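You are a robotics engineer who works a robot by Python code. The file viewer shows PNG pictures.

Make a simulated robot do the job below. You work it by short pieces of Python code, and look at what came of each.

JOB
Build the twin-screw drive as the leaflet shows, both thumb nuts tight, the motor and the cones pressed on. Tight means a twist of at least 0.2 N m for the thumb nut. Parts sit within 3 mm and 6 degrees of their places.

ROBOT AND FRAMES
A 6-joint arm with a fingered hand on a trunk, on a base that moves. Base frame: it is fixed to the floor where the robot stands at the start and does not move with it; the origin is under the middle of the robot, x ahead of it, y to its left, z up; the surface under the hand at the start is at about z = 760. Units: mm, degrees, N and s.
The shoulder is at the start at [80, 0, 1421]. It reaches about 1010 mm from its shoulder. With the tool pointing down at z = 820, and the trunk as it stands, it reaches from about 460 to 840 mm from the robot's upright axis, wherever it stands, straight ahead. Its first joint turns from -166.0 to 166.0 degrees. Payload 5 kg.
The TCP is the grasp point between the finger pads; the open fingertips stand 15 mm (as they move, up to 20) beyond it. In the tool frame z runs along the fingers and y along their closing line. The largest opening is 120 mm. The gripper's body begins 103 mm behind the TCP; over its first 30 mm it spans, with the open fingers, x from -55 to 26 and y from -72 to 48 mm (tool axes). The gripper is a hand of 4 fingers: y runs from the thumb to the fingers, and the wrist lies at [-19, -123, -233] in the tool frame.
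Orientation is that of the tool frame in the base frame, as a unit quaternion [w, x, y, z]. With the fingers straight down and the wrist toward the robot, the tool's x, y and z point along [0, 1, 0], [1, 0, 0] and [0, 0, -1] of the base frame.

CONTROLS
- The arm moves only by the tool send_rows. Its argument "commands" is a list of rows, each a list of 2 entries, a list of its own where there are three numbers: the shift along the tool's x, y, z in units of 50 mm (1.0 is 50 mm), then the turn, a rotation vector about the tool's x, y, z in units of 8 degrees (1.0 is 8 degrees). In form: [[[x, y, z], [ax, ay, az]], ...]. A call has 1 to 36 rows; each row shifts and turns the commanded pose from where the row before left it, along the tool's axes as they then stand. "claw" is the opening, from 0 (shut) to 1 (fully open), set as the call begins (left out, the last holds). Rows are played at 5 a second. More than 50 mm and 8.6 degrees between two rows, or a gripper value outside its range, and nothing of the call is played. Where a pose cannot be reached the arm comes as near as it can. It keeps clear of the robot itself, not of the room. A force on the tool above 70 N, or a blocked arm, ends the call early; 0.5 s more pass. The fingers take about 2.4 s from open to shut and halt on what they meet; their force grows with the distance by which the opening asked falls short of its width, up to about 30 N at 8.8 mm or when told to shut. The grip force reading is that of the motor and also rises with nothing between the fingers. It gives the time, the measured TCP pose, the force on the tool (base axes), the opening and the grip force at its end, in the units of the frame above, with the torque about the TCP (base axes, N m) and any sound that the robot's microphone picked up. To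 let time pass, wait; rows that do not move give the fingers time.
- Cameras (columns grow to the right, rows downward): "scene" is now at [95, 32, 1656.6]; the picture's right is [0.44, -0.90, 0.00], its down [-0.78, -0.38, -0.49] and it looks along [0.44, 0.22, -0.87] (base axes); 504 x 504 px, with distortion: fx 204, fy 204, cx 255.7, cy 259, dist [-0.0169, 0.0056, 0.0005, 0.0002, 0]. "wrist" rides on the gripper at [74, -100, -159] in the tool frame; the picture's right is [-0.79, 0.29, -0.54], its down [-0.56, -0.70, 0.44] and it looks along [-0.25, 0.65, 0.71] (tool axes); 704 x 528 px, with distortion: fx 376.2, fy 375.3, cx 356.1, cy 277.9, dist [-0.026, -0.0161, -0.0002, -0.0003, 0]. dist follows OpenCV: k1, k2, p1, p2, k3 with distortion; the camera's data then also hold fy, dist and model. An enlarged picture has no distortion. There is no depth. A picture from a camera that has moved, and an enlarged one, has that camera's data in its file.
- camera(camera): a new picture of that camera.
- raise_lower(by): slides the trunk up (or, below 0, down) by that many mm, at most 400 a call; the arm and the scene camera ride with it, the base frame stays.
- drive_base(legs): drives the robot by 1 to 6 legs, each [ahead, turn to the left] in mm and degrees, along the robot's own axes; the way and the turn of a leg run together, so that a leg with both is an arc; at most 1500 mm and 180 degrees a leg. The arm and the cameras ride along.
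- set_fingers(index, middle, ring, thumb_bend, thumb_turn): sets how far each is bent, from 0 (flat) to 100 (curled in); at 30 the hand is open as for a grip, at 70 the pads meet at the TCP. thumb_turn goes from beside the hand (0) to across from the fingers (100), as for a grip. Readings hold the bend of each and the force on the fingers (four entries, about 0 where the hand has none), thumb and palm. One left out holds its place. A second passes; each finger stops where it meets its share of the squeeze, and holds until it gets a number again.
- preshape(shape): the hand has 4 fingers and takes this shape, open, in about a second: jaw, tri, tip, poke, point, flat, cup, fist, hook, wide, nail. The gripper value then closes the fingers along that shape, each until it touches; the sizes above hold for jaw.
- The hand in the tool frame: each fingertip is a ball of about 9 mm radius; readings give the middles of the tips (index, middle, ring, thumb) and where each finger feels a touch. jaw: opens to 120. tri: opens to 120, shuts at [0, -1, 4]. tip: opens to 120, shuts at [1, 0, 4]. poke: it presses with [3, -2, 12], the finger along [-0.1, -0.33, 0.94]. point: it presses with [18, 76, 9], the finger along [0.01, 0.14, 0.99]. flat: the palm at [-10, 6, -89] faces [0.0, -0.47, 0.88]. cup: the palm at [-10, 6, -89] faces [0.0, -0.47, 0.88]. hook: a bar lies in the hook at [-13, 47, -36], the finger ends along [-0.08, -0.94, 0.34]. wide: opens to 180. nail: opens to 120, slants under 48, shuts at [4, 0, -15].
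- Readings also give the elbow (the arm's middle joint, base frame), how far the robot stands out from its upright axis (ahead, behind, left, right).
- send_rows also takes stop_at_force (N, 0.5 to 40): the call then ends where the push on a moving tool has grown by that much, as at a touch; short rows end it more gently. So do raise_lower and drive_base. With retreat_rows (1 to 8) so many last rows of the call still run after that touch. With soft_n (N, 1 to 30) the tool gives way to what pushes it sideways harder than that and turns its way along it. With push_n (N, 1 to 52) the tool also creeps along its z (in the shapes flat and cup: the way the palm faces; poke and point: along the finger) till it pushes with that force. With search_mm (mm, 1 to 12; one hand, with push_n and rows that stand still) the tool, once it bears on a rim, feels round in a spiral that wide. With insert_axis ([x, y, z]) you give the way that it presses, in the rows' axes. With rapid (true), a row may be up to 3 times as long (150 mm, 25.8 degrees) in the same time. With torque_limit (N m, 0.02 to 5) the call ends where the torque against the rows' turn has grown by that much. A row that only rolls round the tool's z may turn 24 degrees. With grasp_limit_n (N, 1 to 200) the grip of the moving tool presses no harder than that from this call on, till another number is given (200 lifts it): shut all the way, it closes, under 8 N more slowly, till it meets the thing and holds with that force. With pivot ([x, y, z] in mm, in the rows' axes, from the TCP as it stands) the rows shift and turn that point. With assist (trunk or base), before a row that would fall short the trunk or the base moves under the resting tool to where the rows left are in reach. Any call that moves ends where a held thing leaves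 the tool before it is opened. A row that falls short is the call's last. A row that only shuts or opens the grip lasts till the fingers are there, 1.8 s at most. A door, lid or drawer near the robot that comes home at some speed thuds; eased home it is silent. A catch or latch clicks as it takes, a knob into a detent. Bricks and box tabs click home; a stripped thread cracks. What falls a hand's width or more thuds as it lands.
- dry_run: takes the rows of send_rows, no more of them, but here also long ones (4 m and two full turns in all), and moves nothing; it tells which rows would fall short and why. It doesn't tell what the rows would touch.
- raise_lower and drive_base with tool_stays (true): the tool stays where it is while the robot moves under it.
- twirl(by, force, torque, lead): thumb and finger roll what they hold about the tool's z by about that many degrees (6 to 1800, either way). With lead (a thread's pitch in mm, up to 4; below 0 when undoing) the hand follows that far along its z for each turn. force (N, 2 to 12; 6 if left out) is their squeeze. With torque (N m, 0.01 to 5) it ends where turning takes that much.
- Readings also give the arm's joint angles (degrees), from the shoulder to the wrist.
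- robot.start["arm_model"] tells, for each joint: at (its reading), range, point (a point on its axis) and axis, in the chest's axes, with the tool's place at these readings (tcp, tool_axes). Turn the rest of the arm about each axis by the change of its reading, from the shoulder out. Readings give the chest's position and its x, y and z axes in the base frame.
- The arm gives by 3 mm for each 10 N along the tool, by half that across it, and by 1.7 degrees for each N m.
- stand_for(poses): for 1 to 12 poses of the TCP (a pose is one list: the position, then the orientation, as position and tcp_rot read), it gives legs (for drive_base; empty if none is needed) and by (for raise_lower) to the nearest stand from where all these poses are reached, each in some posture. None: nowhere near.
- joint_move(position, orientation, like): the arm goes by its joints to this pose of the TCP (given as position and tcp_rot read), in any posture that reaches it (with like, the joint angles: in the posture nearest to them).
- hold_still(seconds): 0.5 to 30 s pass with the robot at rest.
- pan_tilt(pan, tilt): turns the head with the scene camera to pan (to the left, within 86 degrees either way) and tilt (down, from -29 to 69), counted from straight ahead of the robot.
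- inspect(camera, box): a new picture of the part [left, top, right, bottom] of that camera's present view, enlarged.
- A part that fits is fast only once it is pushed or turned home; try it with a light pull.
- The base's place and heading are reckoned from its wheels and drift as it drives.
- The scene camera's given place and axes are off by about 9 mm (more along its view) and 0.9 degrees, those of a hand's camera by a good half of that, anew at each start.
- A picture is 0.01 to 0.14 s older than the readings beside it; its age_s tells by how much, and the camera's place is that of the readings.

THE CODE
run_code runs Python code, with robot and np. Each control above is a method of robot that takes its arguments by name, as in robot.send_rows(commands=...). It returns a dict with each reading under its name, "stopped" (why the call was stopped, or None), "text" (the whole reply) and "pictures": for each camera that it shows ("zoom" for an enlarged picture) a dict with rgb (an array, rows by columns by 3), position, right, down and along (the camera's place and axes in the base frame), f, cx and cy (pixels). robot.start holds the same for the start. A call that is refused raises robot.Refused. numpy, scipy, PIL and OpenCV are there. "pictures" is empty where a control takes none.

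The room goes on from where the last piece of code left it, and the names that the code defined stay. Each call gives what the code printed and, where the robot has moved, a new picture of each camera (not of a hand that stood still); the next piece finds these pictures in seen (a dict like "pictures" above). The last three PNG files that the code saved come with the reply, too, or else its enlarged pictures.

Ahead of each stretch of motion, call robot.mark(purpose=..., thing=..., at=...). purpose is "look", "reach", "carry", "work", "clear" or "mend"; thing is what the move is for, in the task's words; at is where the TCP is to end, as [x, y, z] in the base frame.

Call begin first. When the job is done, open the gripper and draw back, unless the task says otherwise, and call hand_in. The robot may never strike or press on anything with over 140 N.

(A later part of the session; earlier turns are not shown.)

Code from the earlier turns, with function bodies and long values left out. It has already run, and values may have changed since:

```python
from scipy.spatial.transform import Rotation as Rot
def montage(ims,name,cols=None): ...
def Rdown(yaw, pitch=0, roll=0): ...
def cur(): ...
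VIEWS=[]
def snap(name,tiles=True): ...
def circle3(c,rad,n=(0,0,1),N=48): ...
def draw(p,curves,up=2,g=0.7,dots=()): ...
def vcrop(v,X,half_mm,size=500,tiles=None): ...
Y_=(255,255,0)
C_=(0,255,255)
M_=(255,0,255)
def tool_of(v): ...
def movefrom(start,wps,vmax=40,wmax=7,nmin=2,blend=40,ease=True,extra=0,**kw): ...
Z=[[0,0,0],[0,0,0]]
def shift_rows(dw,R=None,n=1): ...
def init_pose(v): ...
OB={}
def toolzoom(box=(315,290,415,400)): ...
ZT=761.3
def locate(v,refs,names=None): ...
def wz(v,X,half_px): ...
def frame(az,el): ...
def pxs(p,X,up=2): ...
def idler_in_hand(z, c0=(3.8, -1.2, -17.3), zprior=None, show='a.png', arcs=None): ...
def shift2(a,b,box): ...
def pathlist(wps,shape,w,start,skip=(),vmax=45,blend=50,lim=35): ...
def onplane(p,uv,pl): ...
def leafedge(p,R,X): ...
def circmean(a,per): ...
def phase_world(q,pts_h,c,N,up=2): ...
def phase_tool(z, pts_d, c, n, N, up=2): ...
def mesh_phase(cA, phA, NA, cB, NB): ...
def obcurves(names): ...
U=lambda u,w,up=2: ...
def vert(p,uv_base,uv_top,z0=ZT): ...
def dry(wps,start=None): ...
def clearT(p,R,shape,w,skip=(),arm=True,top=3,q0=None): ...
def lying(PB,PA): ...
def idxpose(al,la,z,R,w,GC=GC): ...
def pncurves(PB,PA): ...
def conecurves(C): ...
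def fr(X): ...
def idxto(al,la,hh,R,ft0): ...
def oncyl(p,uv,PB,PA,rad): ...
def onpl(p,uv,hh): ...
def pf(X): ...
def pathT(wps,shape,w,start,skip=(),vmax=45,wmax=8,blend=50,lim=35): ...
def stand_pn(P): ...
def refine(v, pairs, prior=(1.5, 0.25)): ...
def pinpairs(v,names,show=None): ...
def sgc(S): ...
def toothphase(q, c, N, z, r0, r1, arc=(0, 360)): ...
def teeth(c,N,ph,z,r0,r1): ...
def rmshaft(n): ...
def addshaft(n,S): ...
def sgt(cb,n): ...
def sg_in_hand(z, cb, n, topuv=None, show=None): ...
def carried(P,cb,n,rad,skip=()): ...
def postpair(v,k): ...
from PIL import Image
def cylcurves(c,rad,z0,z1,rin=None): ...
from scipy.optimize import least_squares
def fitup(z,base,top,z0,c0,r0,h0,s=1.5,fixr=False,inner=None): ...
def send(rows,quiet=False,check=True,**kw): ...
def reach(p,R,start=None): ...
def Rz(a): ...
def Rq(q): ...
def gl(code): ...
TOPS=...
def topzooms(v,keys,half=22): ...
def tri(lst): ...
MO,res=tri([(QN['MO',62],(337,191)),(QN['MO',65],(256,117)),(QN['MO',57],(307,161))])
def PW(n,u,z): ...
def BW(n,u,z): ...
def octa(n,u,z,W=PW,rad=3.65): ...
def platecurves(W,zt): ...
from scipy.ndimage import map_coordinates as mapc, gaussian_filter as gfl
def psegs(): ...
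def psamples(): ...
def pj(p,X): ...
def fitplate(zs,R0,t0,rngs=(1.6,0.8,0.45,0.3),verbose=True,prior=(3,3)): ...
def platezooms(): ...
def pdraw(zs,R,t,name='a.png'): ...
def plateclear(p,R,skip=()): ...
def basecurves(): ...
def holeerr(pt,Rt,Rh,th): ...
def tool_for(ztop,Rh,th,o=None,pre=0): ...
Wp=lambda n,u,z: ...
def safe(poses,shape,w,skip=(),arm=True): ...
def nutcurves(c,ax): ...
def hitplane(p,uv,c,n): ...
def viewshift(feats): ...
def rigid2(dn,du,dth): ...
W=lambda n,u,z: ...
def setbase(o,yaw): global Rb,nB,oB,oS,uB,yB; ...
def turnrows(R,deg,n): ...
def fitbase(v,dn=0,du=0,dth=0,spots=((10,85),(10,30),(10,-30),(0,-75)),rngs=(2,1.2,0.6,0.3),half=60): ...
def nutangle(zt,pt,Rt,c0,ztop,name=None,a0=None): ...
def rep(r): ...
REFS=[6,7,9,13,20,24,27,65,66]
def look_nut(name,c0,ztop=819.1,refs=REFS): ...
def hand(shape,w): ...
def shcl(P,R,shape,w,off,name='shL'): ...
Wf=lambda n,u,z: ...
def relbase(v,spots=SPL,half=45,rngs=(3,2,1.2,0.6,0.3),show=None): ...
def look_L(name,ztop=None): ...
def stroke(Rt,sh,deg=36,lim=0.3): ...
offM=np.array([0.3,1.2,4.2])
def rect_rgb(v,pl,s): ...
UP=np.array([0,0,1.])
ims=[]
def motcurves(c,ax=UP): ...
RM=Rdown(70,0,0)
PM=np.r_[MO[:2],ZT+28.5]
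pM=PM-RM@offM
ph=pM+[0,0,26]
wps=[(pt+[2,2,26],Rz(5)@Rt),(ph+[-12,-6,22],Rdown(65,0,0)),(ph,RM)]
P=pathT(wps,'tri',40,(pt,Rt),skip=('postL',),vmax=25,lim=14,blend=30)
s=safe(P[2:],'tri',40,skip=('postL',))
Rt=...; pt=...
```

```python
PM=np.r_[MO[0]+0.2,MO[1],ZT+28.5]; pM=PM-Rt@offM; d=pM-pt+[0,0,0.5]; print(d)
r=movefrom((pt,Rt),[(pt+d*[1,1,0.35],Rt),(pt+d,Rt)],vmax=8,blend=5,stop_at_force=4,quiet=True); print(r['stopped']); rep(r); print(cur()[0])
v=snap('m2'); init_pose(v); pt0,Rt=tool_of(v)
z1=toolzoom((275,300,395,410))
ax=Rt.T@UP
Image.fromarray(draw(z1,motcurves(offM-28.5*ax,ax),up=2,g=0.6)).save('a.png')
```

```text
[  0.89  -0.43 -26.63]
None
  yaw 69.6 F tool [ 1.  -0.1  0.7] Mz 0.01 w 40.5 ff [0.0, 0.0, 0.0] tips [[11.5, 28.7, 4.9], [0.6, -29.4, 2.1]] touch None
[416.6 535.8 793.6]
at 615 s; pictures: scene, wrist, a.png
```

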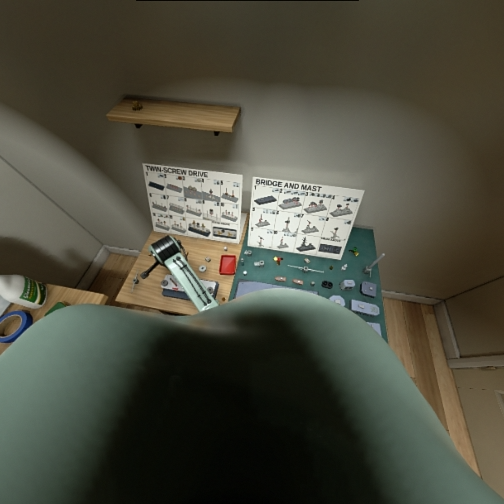

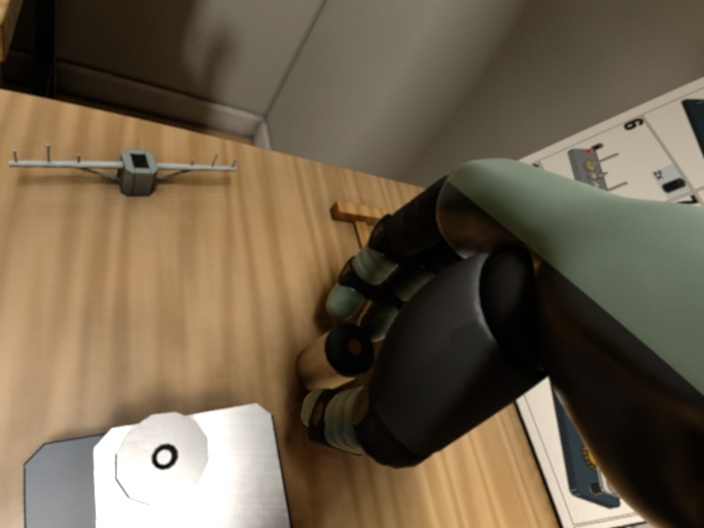

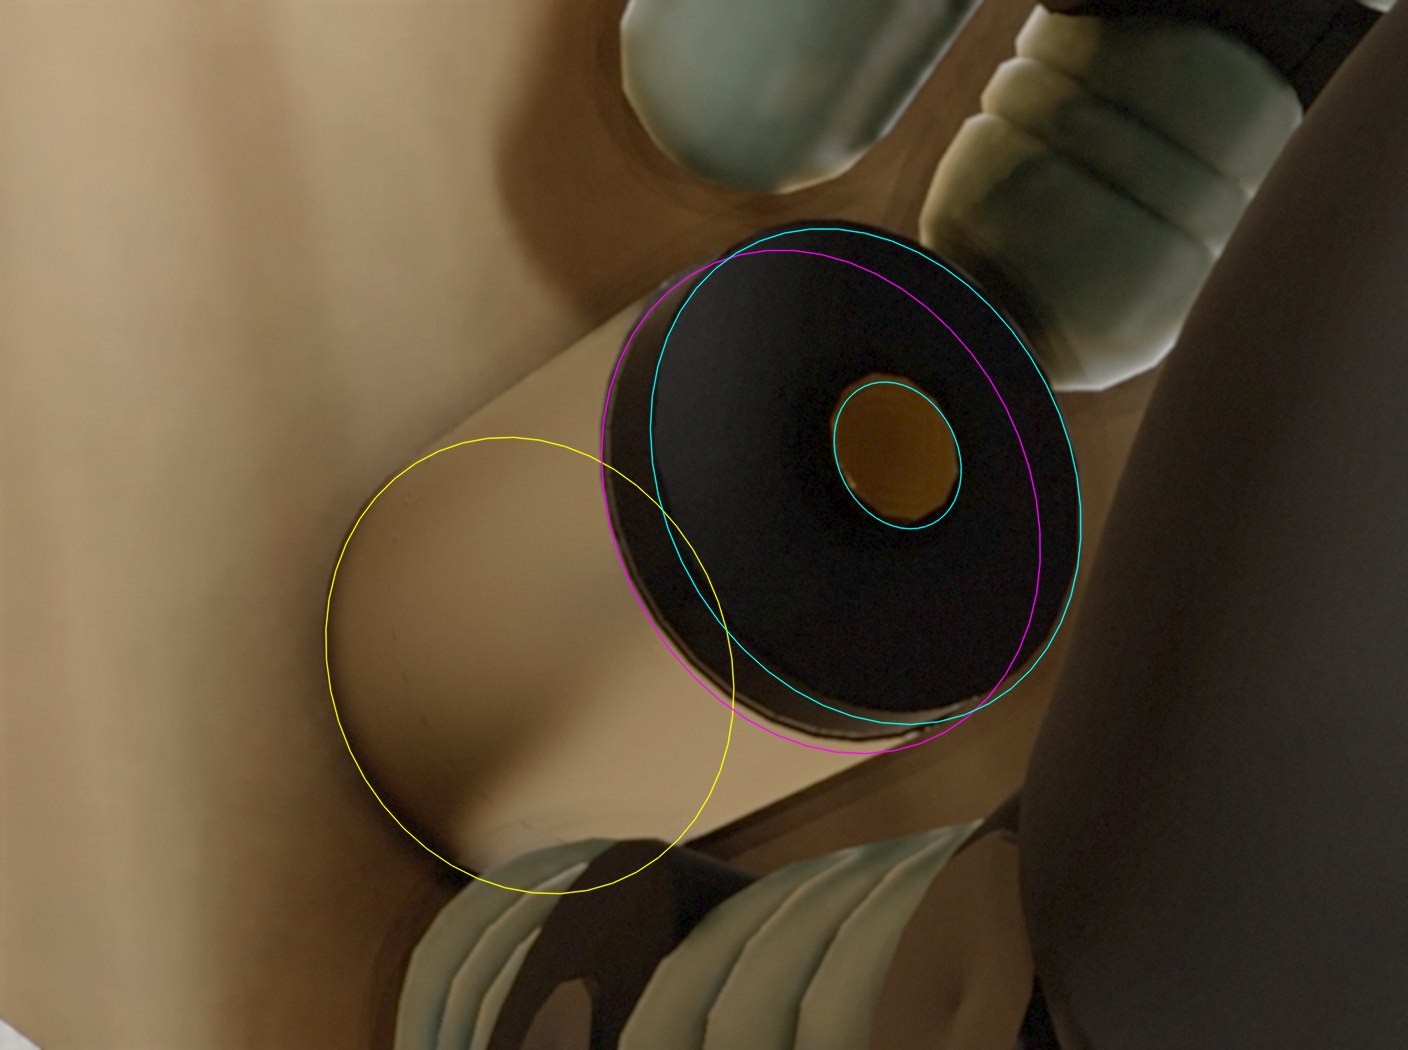

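```python
r=send([Z]*5,claw=0,grasp_limit_n=16,quiet=True); rep(r)
if 17<r['grip_width']<30:
    robot.mark(purpose='carry',thing='motor',at=[383.4,411.5,840])
    r=send(shift_rows([0,0,5],Rt,1)+shift_rows([0,0,24],Rt,2)+[Z,Z],quiet=True); rep(r); print(r.get('mean force'))
    z1=toolzoom((275,300,395,410))
    Image.fromarray(draw(z1,motcurves(offM-28.5*ax,ax),up=2,g=0.6)).save('a.png')
```

```text
yaw 69.6 F tool [ 0.2  0.1 -0.2] Mz -0.01 w 22.0 ff [5.2, 5.5, 11.8] tips [[11.8, 19.1, 3.8], [-0.1, -19.2, 2.6]] touch [[6.7, 14.3, 4.2], [-9.2, 12.6, 4.4], None, [0.2, -13.1, 2.4]]
  yaw 69.6 F tool [ 0.1 -0.4  0.6] Mz 0.02 w 20.8 ff [6.2, 7.1, 13.3] tips [[12.3, 18.3, 4.3], [-0.1, -19.2, 2.6]] touch [[8.0, 13.4, 4.0], [-8.0, 13.3, 4.5], None, [0.2, -11.3, 3.0]]
[-0.26, -0.31, -0.56]
at 619 s; pictures: scene, wrist, a.png
```

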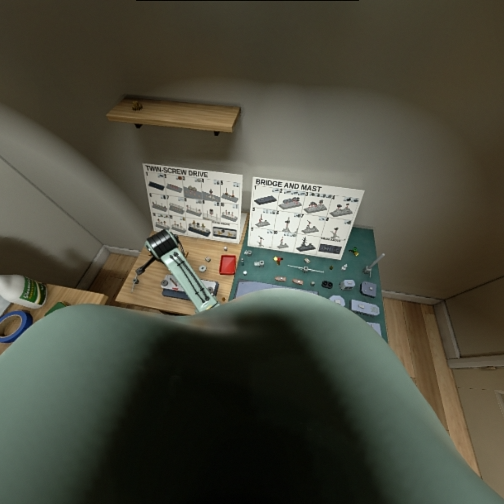

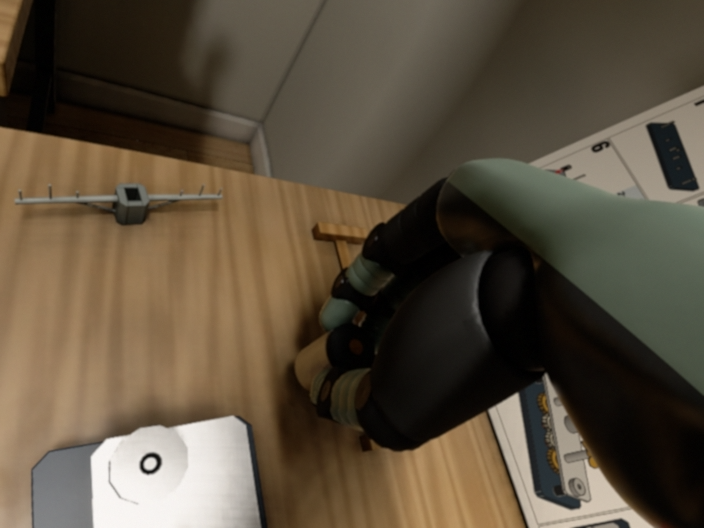

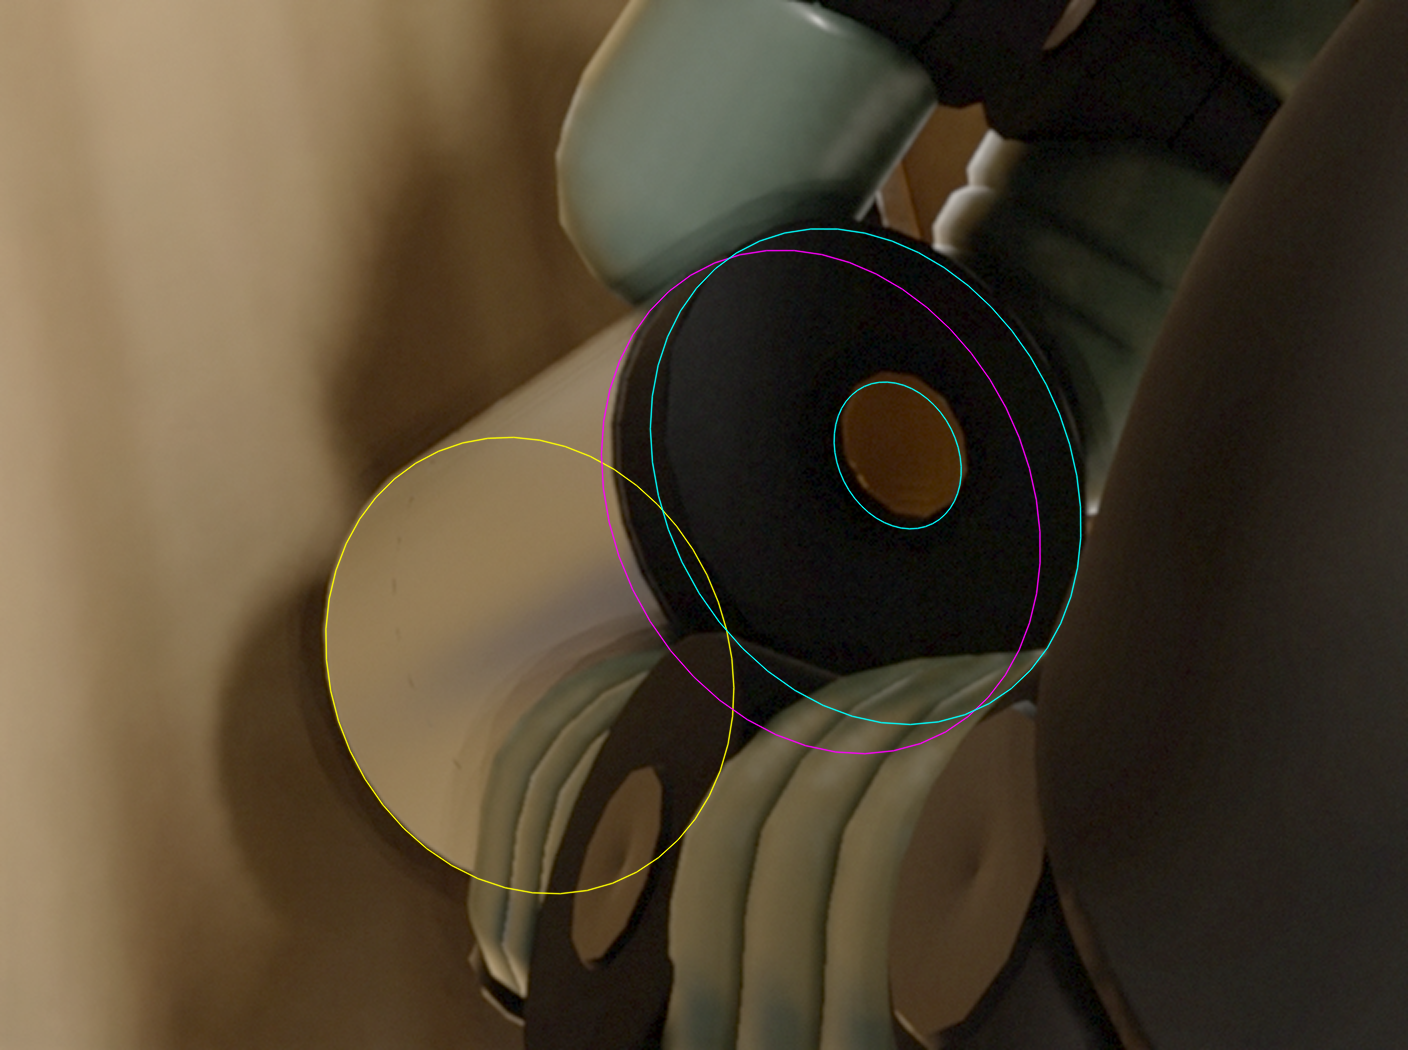

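```python
def vi(name): return [i for i,w in enumerate(VIEWS) if w['name']==name][-1]
REFL=[vi('n1k'),vi('n1o'),vi('n1a'),vi('t5')]
vm=VIEWS[vi('m2')]; mo=OB.pop('motor')
OB['motor']=mo
locate(vm,REFL); p2,R2=tool_of(vm); print(p2, R2.T@(np.r_[MO[:2],ZT]-p2))
OB.pop('motor')
def fitrev(z,circs,c0,ax0,prior=None,tilt_sd=5,rngs=(1.2,0.7,0.4,0.25),sil=(),mask=None,gmin=0.12,verbose=True):
    """circs: (height,radius,'near'|'all'); sil: (h0,h1,radius); c0 = base centre, ax0 = up axis, in z's frame"""
    im=gfl(np.sqrt(z['rgb'].astype(float)),(1.2,1.2,0)); H,W=im.shape[:2]; o=np.asarray(z['position'],float)
    ax0=np.asarray(ax0,float); e1=np.cross(ax0,[0.3,0.9,0.1]); e1/=np.linalg.norm(e1); e2=np.cross(ax0,e1)
    def pose(x):
        a=ax0+np.radians(x[3])*e1+np.radians(x[4])*e2; return c0+x[:3],a/np.linalg.norm(a)
    def model(x):
        c,a=pose(x); d=o-c; d-=a*(d@a); D=np.linalg.norm(d); d/=D; t=np.cross(a,d); P=[];T=[];K=[]
        for k,(hh,rr,kind) in enumerate(circs):
            an=np.radians(np.arange(-78,79,4) if kind=='near' else (np.arange(102,259,4) if kind=='far' else np.arange(0,360,5)))
            P.append(c+a*hh+rr*(np.cos(an)[:,None]*d+np.sin(an)[:,None]*t)); T.append(-np.sin(an)[:,None]*d+np.cos(an)[:,None]*t); K+=[k]*len(an)
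        for h0,h1,rr in sil:
            b=np.arccos(rr/D)
            for sg in (1,-1):
                hs=np.linspace(h0,h1,18); P.append(c+a*hs[:,None]+rr*(np.cos(b)*d+sg*np.sin(b)*t)); T.append(np.tile(a,(18,1))); K+=[10 if sg>0 else 11]*18
        return np.vstack(P),np.vstack(T),np.array(K)
    x=np.zeros(5)
    for rng in rngs:
        P,T,K=model(x); uv,dep=pj(z,P); tn=pj(z,P+0.1*T)[0]-uv; tn/=np.linalg.norm(tn,axis=1)[:,None]; nn=np.c_[-tn[:,1],tn[:,0]]; sc=z['f']/dep; I=[];Q=[]
        for i in range(len(P)):
            w=rng*sc[i]
            if not(w+3<uv[i,0]<W-w-4 and w+3<uv[i,1]<H-w-4): continue
            if mask is not None and mask(uv[i]): continue
            s=np.arange(-int(w)-1,int(w)+2.); q=uv[i]+s[:,None]*nn[i]
            pr=np.stack([mapc(im[...,c],[q[:,1],q[:,0]],order=1) for c in range(3)],1); g=np.linalg.norm(pr[2:]-pr[:-2],axis=1); j=int(np.argmax(g))
            if j==0 or j==len(g)-1 or g[j]<gmin: continue
            I.append(i); Q.append(uv[i]+(s[1+j]+0.5*(g[j-1]-g[j+1])/(g[j-1]-2*g[j]+g[j+1]-1e-9))*nn[i])
        I=np.array(I);Q=np.array(Q)
        def fun(x):
            r_=np.sum((pj(z,model(x)[0][I])[0]-Q)*nn[I],1)/sc[I]
            return r_
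        def fun2(x):
            r_=fun(x); fs=max(0.06,rng/5); r_=np.sign(r_)*fs*np.sqrt(np.log1p((r_/fs)**2))
            c,a=pose(x); return np.r_[r_/0.2,x[3:]/tilt_sd,prior(c,a) if prior else x[:3]/5]
        s_=least_squares(fun2,x,diff_step=None); x=s_.x
    c,a=pose(x); r_=fun(x)
    if verbose: print('rev',c.round(2),'axis',a.round(3),{int(k):(int((K[I]==k).sum()),round(float(np.median(abs(r_[K[I]==k]))),2)) for k in set(K[I])})
    return c,a
MC=[(0,14,'near'),(33.8,14,'near'),(38.3,13.3,'all'),(40.8,3.9,'all')]
zb=(R2.T@(np.r_[MO[:2],ZT]-p2))[2]
cM,aM=fitrev(z1,MC,offM-28.5*ax,ax,prior=lambda c,a:[(c[2]-zb)/0.3],sil=[(3,26,14)],mask=lambda q:q[1]>310 and q[0]>225)
Image.fromarray(draw(z1,motcurves(cM,aM),up=2,g=0.45)).save('a.png'); print(Rt@aM)
```

```text
reg n 81 inl 74 med 0.09 [-0.93 -1.61  0.74  0.02 -0.06 -0.12]
[416.25 533.71 794.35] [ 0.92  2.05 33.04]
rev [ 0.49  1.38 33.01] axis [-0.01  0.02 -1.  ] {0: (29, 0.02), 1: (22, 0.01), 2: (21, 0.05), 3: (60, 0.05), 11: (18, 0.02)}
[0.02 0.02 1.  ]
at 619 s; pictures: a.png
```

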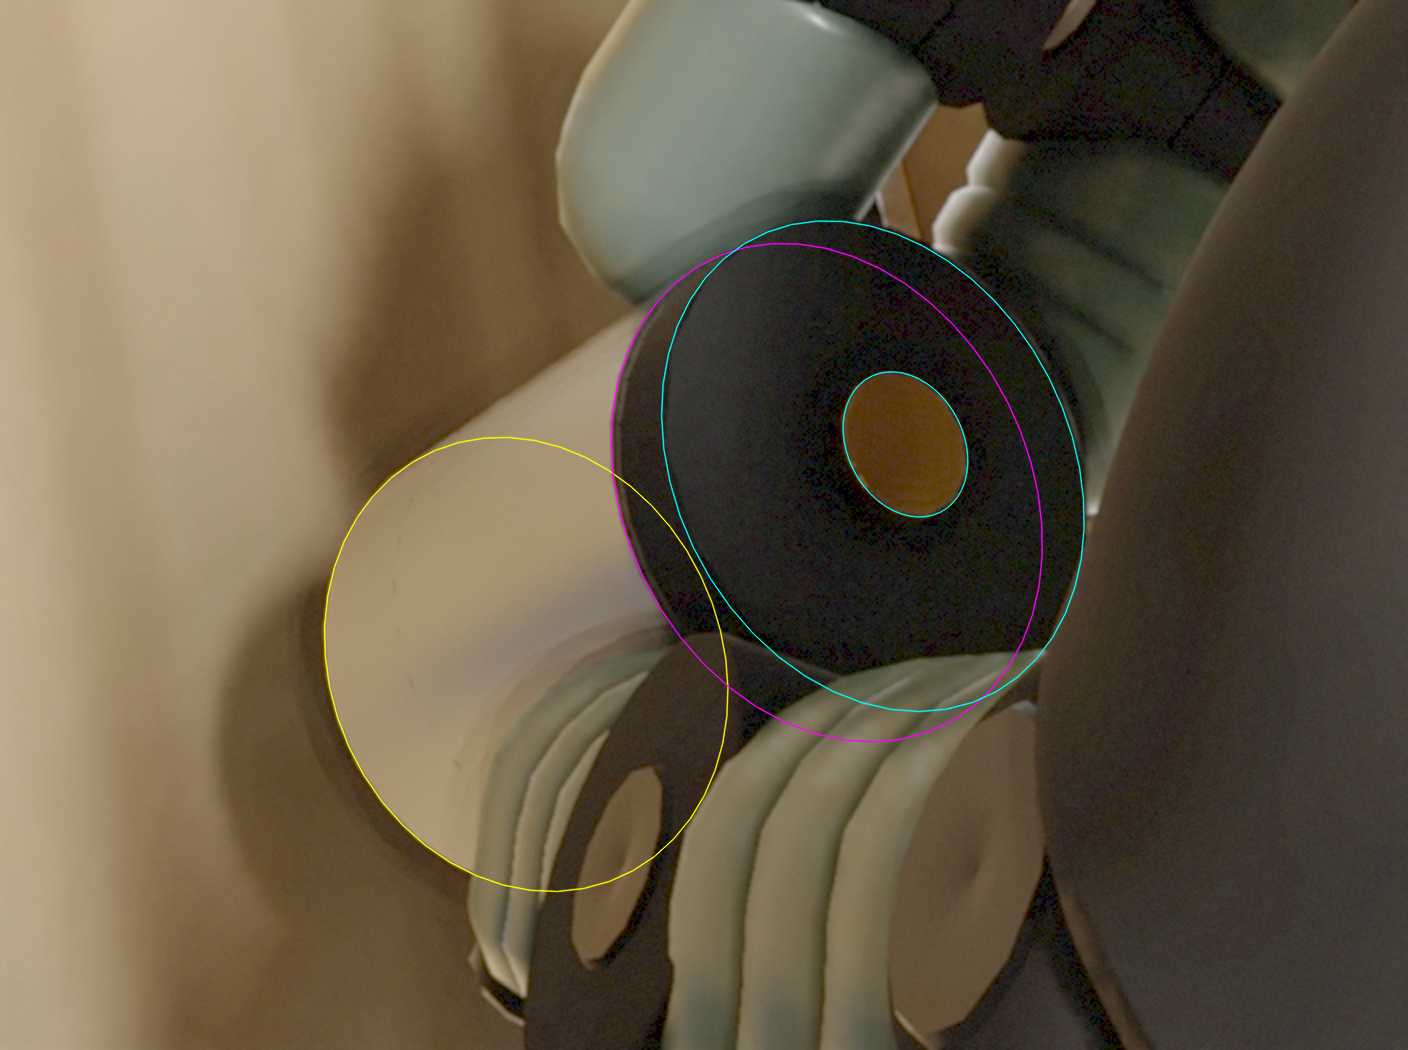

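```python
def upright(R,a):
    w=R@a; k=np.cross(w,UP); s=np.linalg.norm(k)
    return R if s<1e-9 else Rot.from_rotvec(k/s*np.arcsin(s)).as_matrix()@R
v=snap('m3'); locate(v,REFL); pt,Rt=tool_of(v); print(pt,cur()[0])
RP=upright(Rdown(36,0,0),aM); PN=TOPS['pn'].copy(); print(PN)
pH=PN+[0,0,11]-RP@cM
yv=RP[:,1]*[1,1,0]
wps=[(np.array([432,520,858.]),Rz(-8)@Rt),(pH+yv*55+[0,0,6],RP),(pH,RP)]
P=pathT(wps,'tri',22,(pt,Rt),vmax=30,lim=30,blend=40)
print(carried(P,cM,aM,14))
```

```text
reg n 56 inl 53 med 0.08 [-0.21 -1.42  0.81 -0.22  0.15 -0.15]
[416.35 533.77 823.34] [416.1 535.6 822.2]
[383.39 411.52 813.4 ]
0 [416. 534. 823.] [('top', 29.9, 16), ('base', 39.0, 15)] q=[-66.  14. 107.   2. -84.  -3.] err=0
6 [420. 443. 862.] [('shL', 26.9, 19), ('top', 41.3, 15)] q=[-72.   7. 123. -22. -98.  26.] err=0
7 [403. 426. 860.] [('shL', 22.2, 19), ('pns', 33.1, 15)] q=[-74.   4. 127. -23. -99.  27.] err=0
8 [389. 416. 858.] [('shL', 24.2, 17), ('pns', 32.9, 15)] q=[-75.   2. 129. -24. -99.  28.] err=0
9 [382. 410. 857.] [('shL', 26.1, 15), ('shR', 33.3, 19)] q=[-76.   1. 130. -24. -99.  29.] err=0
rows 9 max dq 6.0
[(29.9, 'base'), (35.2, 'blk2'), (45.1, 'blk2'), (47.4, 'top'), (41.3, 'top'), (35.8, 'top'), (26.9, 'top'), (17.5, 'pns'), (12.4, 'pns'), (16.3, 'pns')]
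at 619 s; pictures: 2689_zoom.png, 2690_zoom.png, 2691_zoom.png
```

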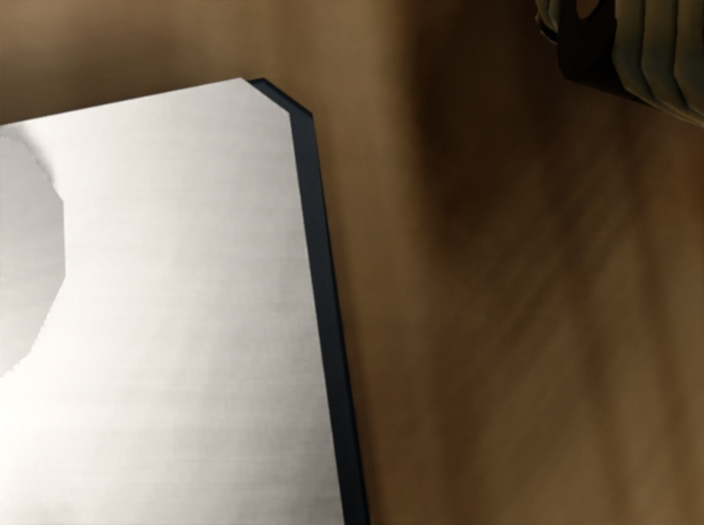

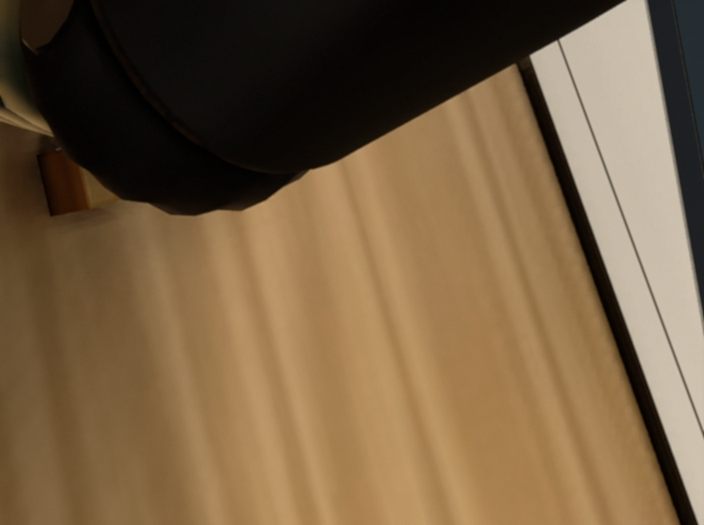

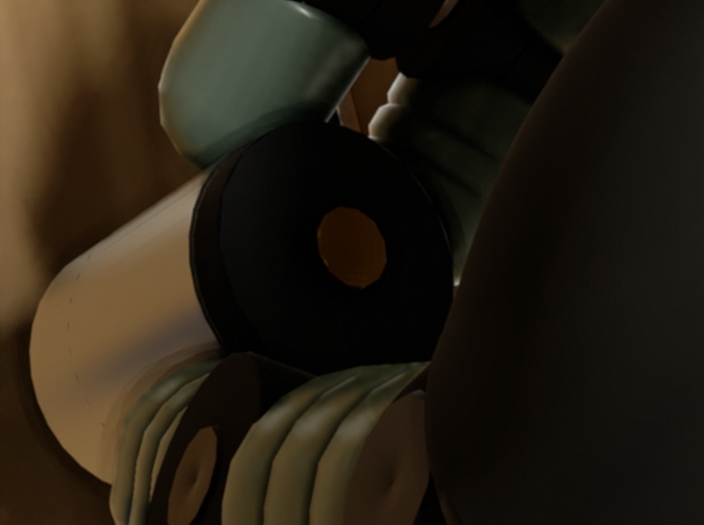

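```python
pS=pH+RP@np.array([-4,8,0.])
wps=[(np.array([432,520,858.]),Rz(-8)@Rt),(pH+yv*55+[2,-3,6],RP),(pS,RP)]
r=movefrom((pt,Rt),wps,vmax=30,wmax=8,blend=40,quiet=True); rep(r)
v=snap('m4'); locate(v,REFS+REFL[:2]); pt,Rt=tool_of(v); print(pt,pS)
SPM=((-10,92),(25,85),(-12,45),(-10,5))
pt,Rt=relbase(v,spots=SPM,half=50,rngs=(1.5,0.8,0.4,0.3)); print(pt)
z1=toolzoom((275,300,395,410))
cM,aM=fitrev(z1,MC,cM,aM,prior=lambda c,a:[(c[2]-zb)/0.3],sil=[(3,26,14)],mask=lambda q:q[1]>310 and q[0]>225)
z=wz(v,PN,30); Image.fromarray(draw(z,platecurves(BW,806.4)+[(circle3(PN,1.0),C_),(circle3(PN-[0,0,1.3],2.0),Y_)]+motcurves(pt+Rt@cM,Rt@aM),up=2,g=0.5)).save('a.png')
```

```text
yaw 36.0 F tool [-0.1  0.4  1. ] Mz -0.02 w 20.8 ff [6.3, 7.3, 13.3] tips [[12.3, 18.3, 4.3], [-0.1, -19.2, 2.6]] touch [[8.3, 14.9, 3.9], [-7.7, 13.7, 4.2], None, [0.3, -12.1, 2.5]]
reg n 409 inl 404 med 0.01 [-1.47 -0.47 -0.47  0.22  0.17  0.12]
[392.35 411.54 856.52] [390.55 411.75 857.6 ]
plate fit n 181 med 0.013 {np.str_('postL'): (6, 0.14), np.str_('o'): (104, 0.01), np.str_('b'): (61, 0.02), np.str_('shL'): (10, 0.12)} d rot [ 0.15 -0.   -0.07] d t [ 0.16  0.46 -1.07]
centre [364.76 391.66 805.43] yaw 16.9 tilt [0.05 0.14]
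[392.17 411.24 857.43]
rev [ 0.54  1.52 32.91] axis [-0.01  0.02 -1.  ] {0: (26, 0.03), 1: (20, 0.04), 2: (19, 0.05), 3: (70, 0.06), 11: (15, 0.03)}
at 621 s; pictures: scene, wrist, a.png
```

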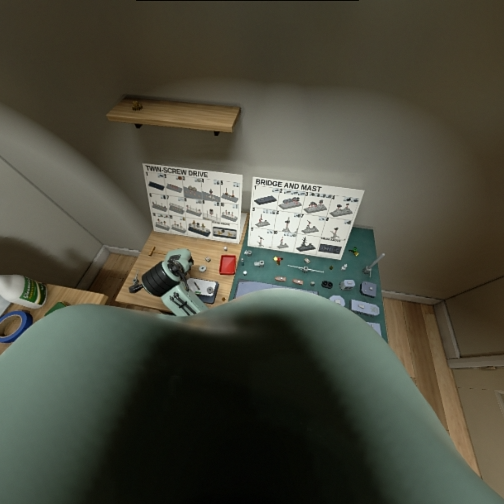

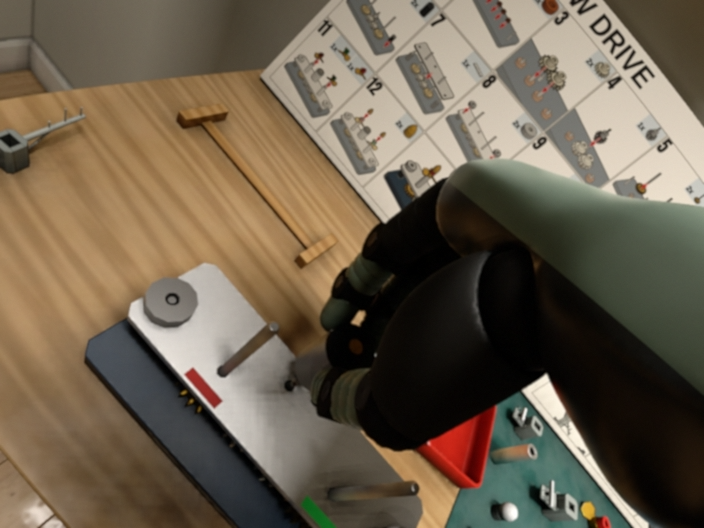

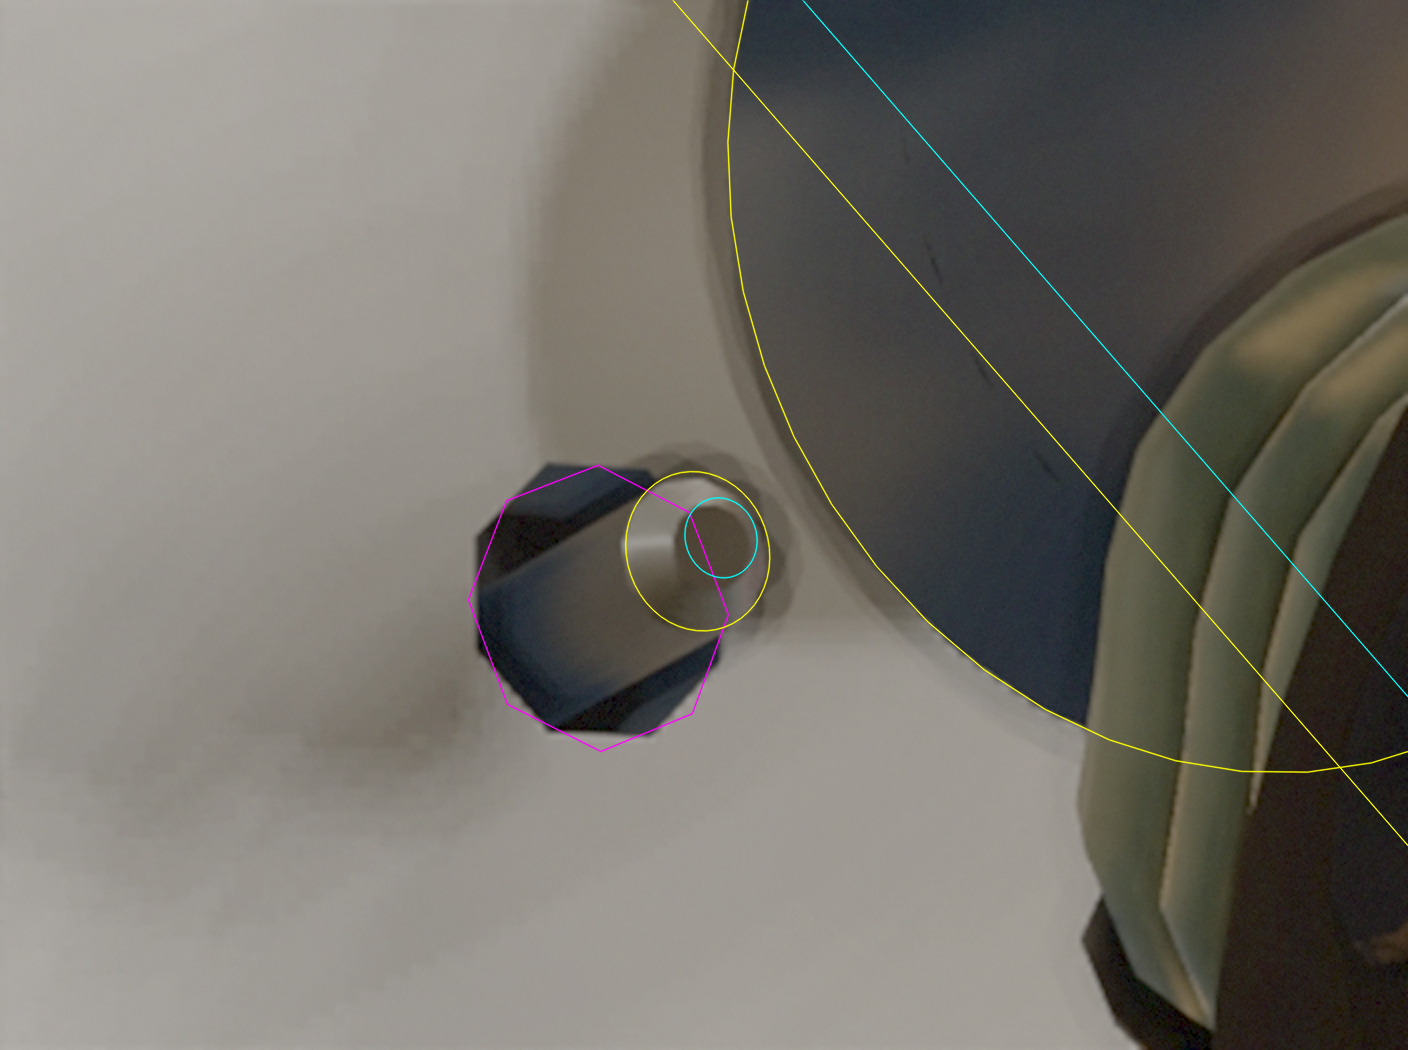

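```python
PN=np.r_[PN[:2],813.1]
pH=PN+[0,0,2]-Rt@cM
r=movefrom((pt,Rt),[(pH+[0,0,3],Rt),(pH,Rt)],vmax=6,blend=4,quiet=True); rep(r)
def look_M(name):
    global cM,aM
    v=snap(name,tiles=False); init_pose(v); pt,Rt=relbase(v,spots=SPM,half=50,rngs=(3,2,1.2,0.6,0.3))
    z1=toolzoom((275,300,395,410))
    cM,aM=fitrev(z1,MC,cM,aM,prior=lambda c,a:[(c[0]+a[0]*28.8-0.25)/0.3,(c[1]+a[1]*28.8-2.05)/0.3,(c[2]-zb)/2],sil=[(3,26,14)],mask=lambda q:q[1]>310 and q[0]>225)
    B=pt+Rt@cM; print('tcp',pt.round(2),'motor bottom - stub',(B[:2]-PN[:2]).round(2),'above plate',round(B[2]-806.4,2),'axis',(Rt@aM).round(3))
    Image.fromarray(draw(z1,motcurves(cM,aM),up=2,g=0.45)).save('a.png'); return pt,Rt,B
pt,Rt,B=look_M('m5')
```

```text
yaw 36.0 F tool [-0.3 -0.3  1.2] Mz -0.01 w 20.8 ff [6.3, 7.3, 13.2] tips [[12.3, 18.3, 4.3], [-0.1, -19.2, 2.6]] touch [[8.2, 13.7, 4.0], [-8.1, 12.7, 4.2], None, [0.0, -12.0, 2.3]]
plate fit n 185 med 0.013 {np.str_('postL'): (4, 0.11), np.str_('o'): (106, 0.01), np.str_('b'): (60, 0.02), np.str_('shL'): (15, 0.08)} d rot [-0.24 -0.02 -0.32] d t [-1.    1.38 -0.05]
centre [363.6  392.58 806.45] yaw 16.65 tilt [-0.05 -0.23]
rev [ 0.58  1.39 32.81] axis [-0.01  0.02 -1.  ] {0: (26, 0.02), 1: (20, 0.04), 2: (21, 0.1), 3: (68, 0.07), 11: (10, 0.02)}
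tcp [381.26 410.24 846.87] motor bottom - stub [-0.64  0.13] above plate 7.69 axis [ 0. -0.  1.]
at 622 s; pictures: scene, wrist, a.png
```

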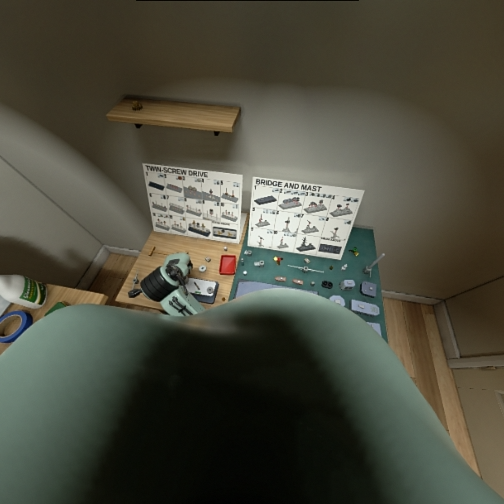

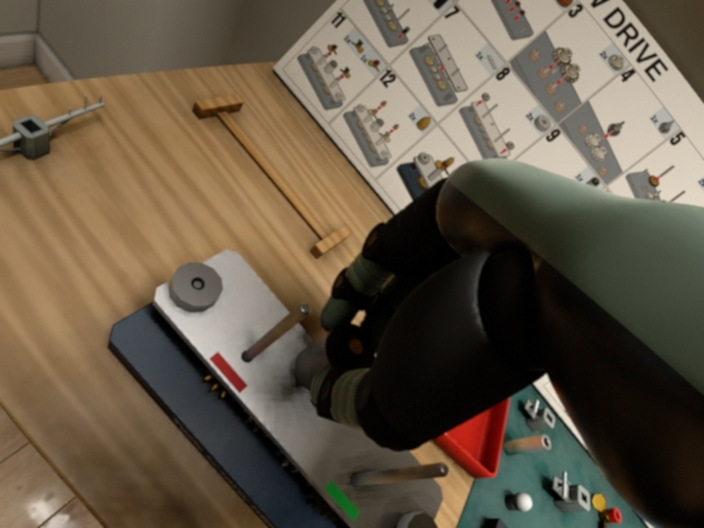

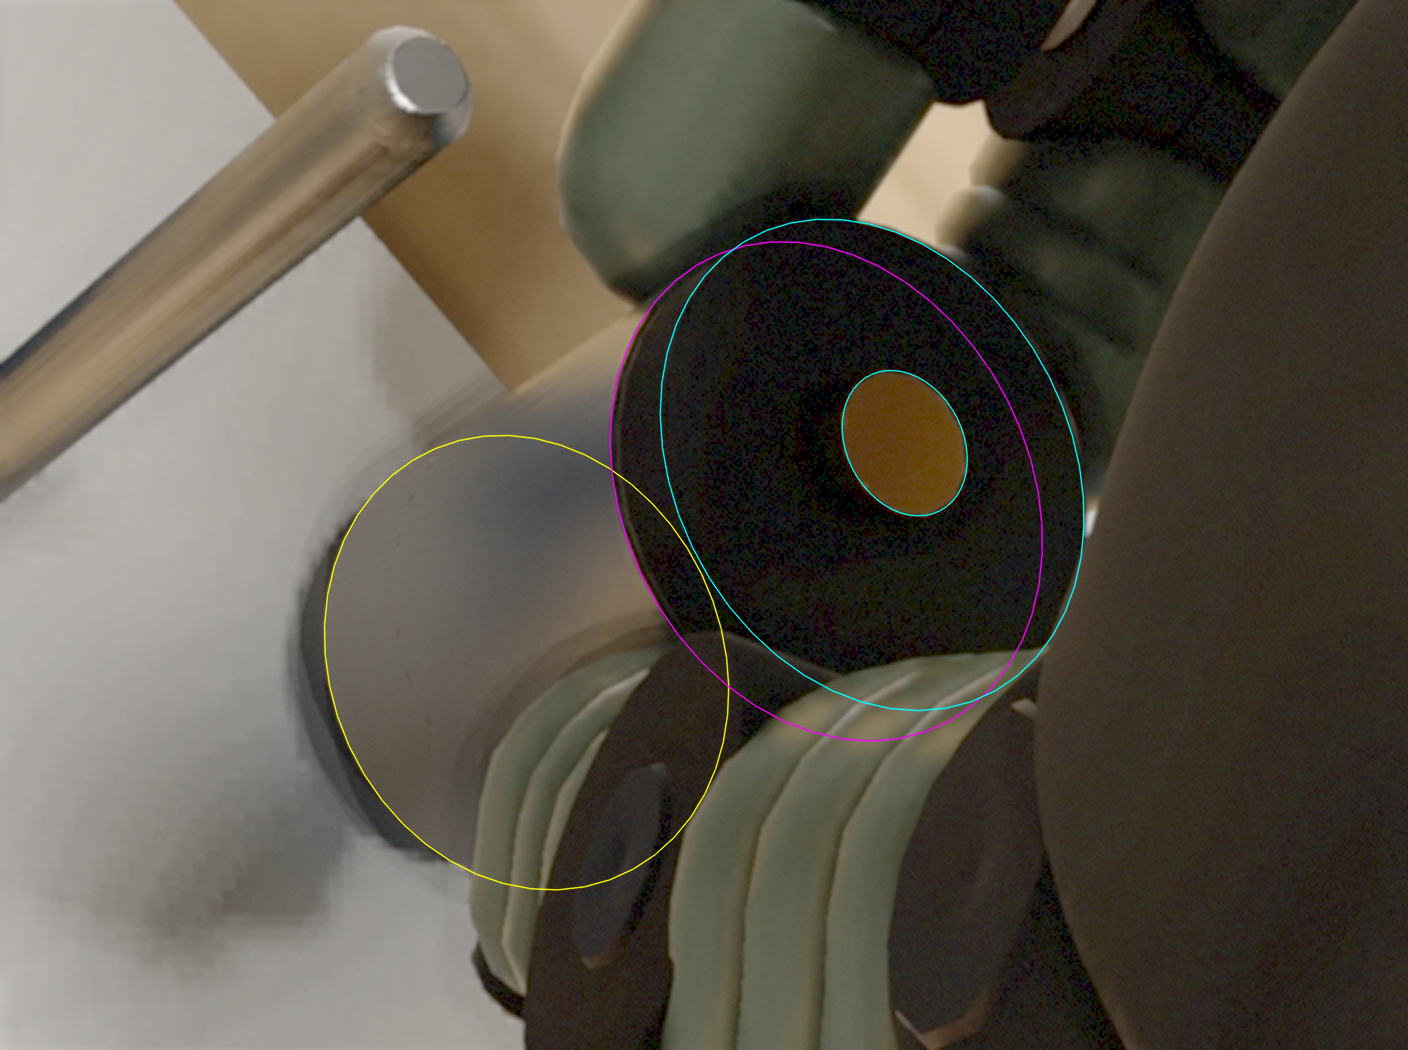

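```python
r=send(shift_rows([0.6,-0.12,-0.3],Rt,1)+shift_rows([0,0,-8],Rt,8)+[Z,Z],stop_at_force=5,quiet=True); print(r['stopped']); rep(r)
pt,Rt,B=look_M('m6')
```

```text
None
  yaw 36.0 F tool [-0.5 -0.3 -0.4] Mz -0.04 w 19.5 ff [7.0, 7.3, 13.8] tips [[13.0, 19.0, 4.5], [1.5, -18.5, 2.8]] touch [[8.1, 13.6, 5.2], [-8.5, 12.3, 3.8], None, [0.5, -12.9, 3.8]]
plate fit n 180 med 0.016 {np.str_('postL'): (4, 0.07), np.str_('o'): (102, 0.01), np.str_('b'): (60, 0.02), np.str_('shL'): (14, 0.08)} d rot [-0.33 -0.13 -0.35] d t [0.15 0.78 0.17]
centre [364.75 391.98 806.67] yaw 16.62 tilt [ 0.03 -0.36]
rev [ 0.12  2.02 33.07] axis [ 0.01  0.   -1.  ] {0: (18, 0.09), 1: (20, 0.06), 2: (25, 0.07), 3: (69, 0.05), 11: (11, 0.03)}
tcp [381.96 410.88 839.43] motor bottom - stub [0.84 0.83] above plate 0.01 axis [-0.03  0.01  1.  ]
at 624 s; pictures: scene, wrist, a.png
```

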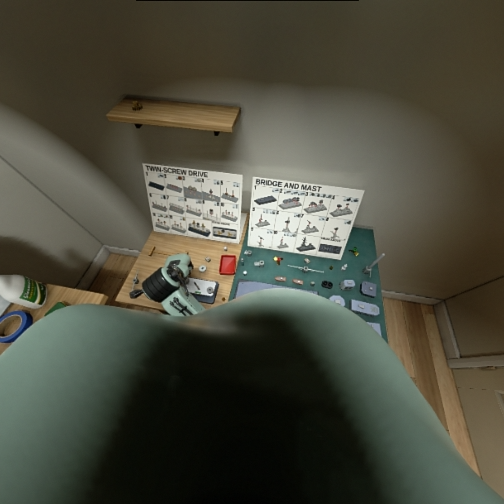

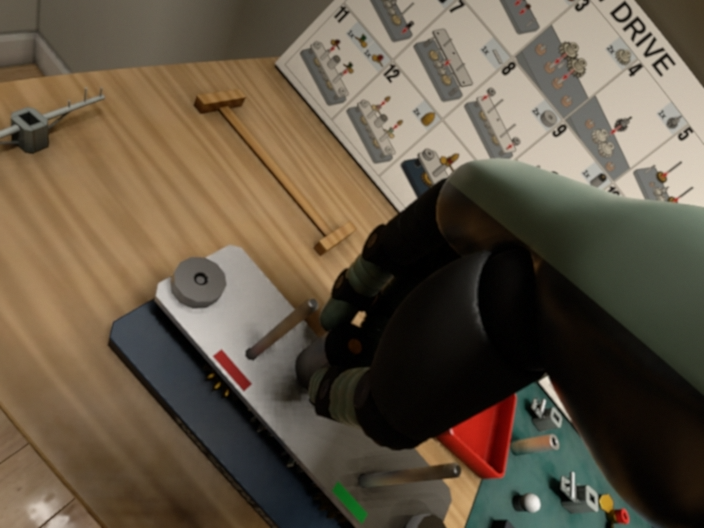

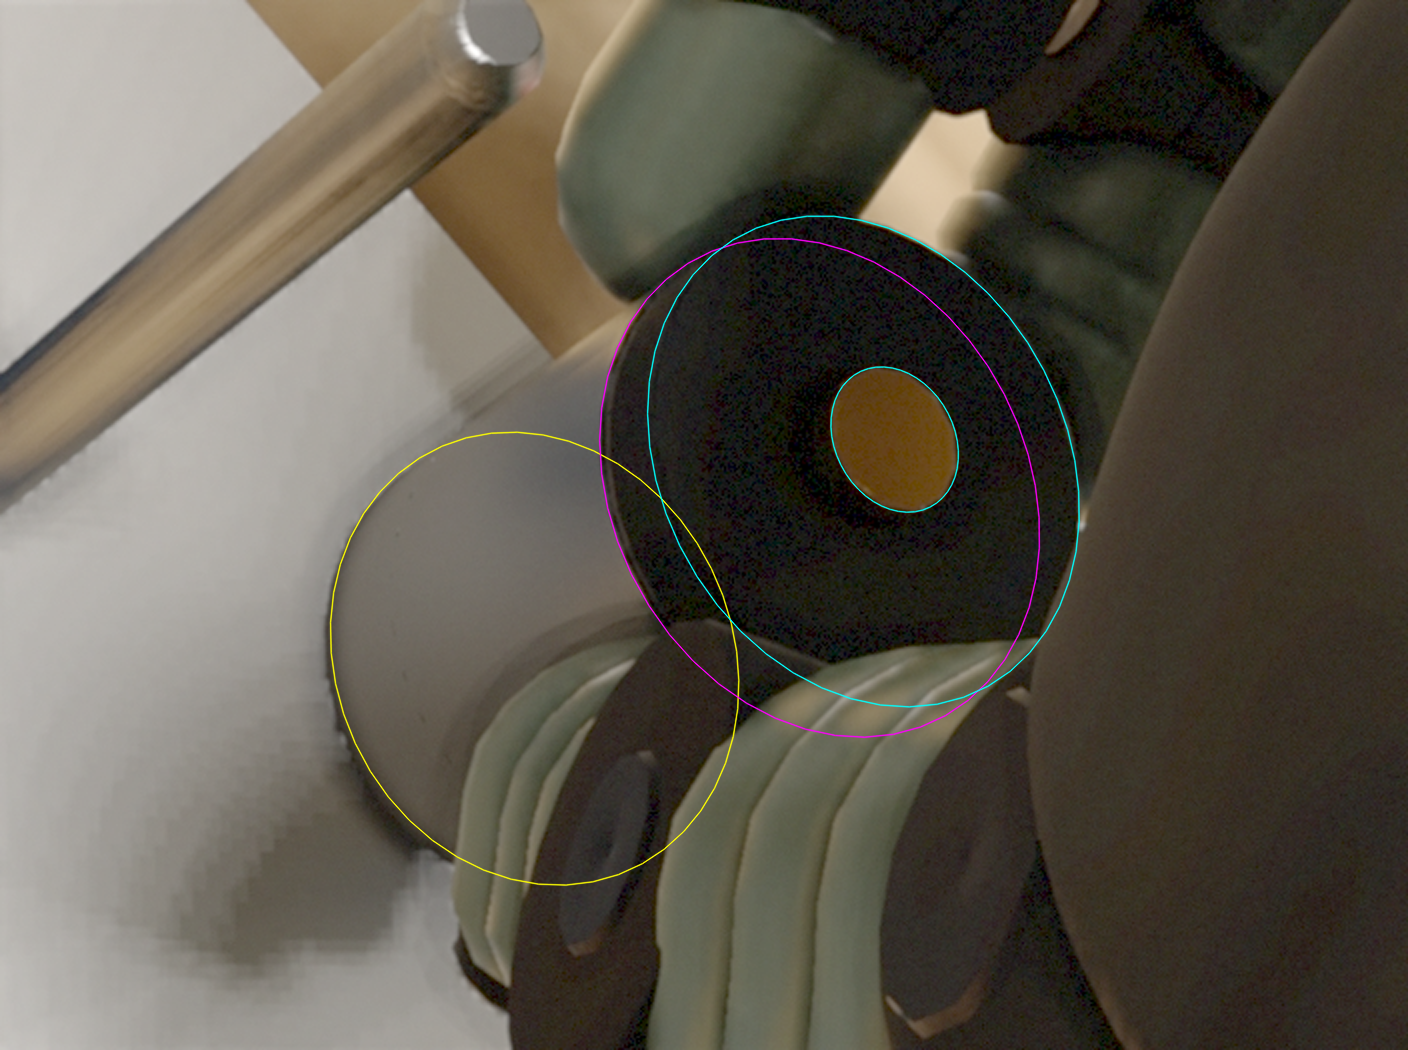

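```python
robot.mark(purpose='work',thing='motor',at=[382,411,838])
r=send([Z]*3+shift_rows([0,0,-8],Rt,8),claw=0,grasp_limit_n=27,stop_at_force=20,quiet=True); print(r['stopped']); rep(r)
print([l for l in r['text'].split('\n') if l.split(':')[0] not in('chest position','chest axes','head pan, tilt','joint angles','elbow','trunk travel left (down, up)','robot x, y, heading','stands out','tcp_rot','bend')])
pt,Rt,B=look_M('m7')
```

```text
NOTE ['heard: snap']
None
  yaw 36.0 F tool [ -0.5  -1.  -14.9] Mz -0.1 w 18.6 ff [14.4, 17.3, 29.0] tips [[10.7, 17.9, 4.2], [1.5, -18.5, 2.8]] touch [[6.9, 13.1, 3.8], [-8.7, 13.0, 4.4], None, [-0.5, -11.7, 2.8]]
['time: 626.8', 'position: [381.5, 411.6, 838.5]', 'ft_force: [-0.8, -1.1, 14.9]', 'moment: [-0.01, 0.05, -0.1]', 'grip_width: 18.6', 'finger_force: 26.9', 'shape: tri', 'finger forces: [14.4, 17.3, 0.0, 0.1, 29.0, 0.1]', 'fingertips: [[10.7, 17.9, 4.2], [-12.7, 17.9, 3.2], [-33.2, -4.5, -77.5], [1.5, -18.5, 2.8]]', 'touch: [[6.9, 13.1, 3.8], [-8.7, 13.0, 4.4], -, [-0.5, -11.7, 2.8]]', "joints allow a turn about the tool's z of: [40.0, -100.0]", 'heard: snap']
plate fit n 180 med 0.013 {np.str_('postL'): (2, 0.16), np.str_('o'): (103, 0.01), np.str_('b'): (61, 0.02), np.str_('shL'): (14, 0.11)} d rot [-0.08  0.19 -0.17] d t [-0.11  1.36  0.17]
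centre [364.49 392.56 806.67] yaw 16.8 tilt [-0.21 -0.02]
rev [ 0.35  1.86 31.92] axis [-0.01  0.   -1.  ] {0: (17, 0.05), 1: (20, 0.1), 2: (31, 0.07), 3: (72, 0.04), 11: (12, 0.06)}
tcp [382.03 410.61 838.41] motor bottom - stub [0.79 0.81] above plate 0.15 axis [-0.02 -0.02  1.  ]
at 627 s; pictures: scene, wrist, a.png
```

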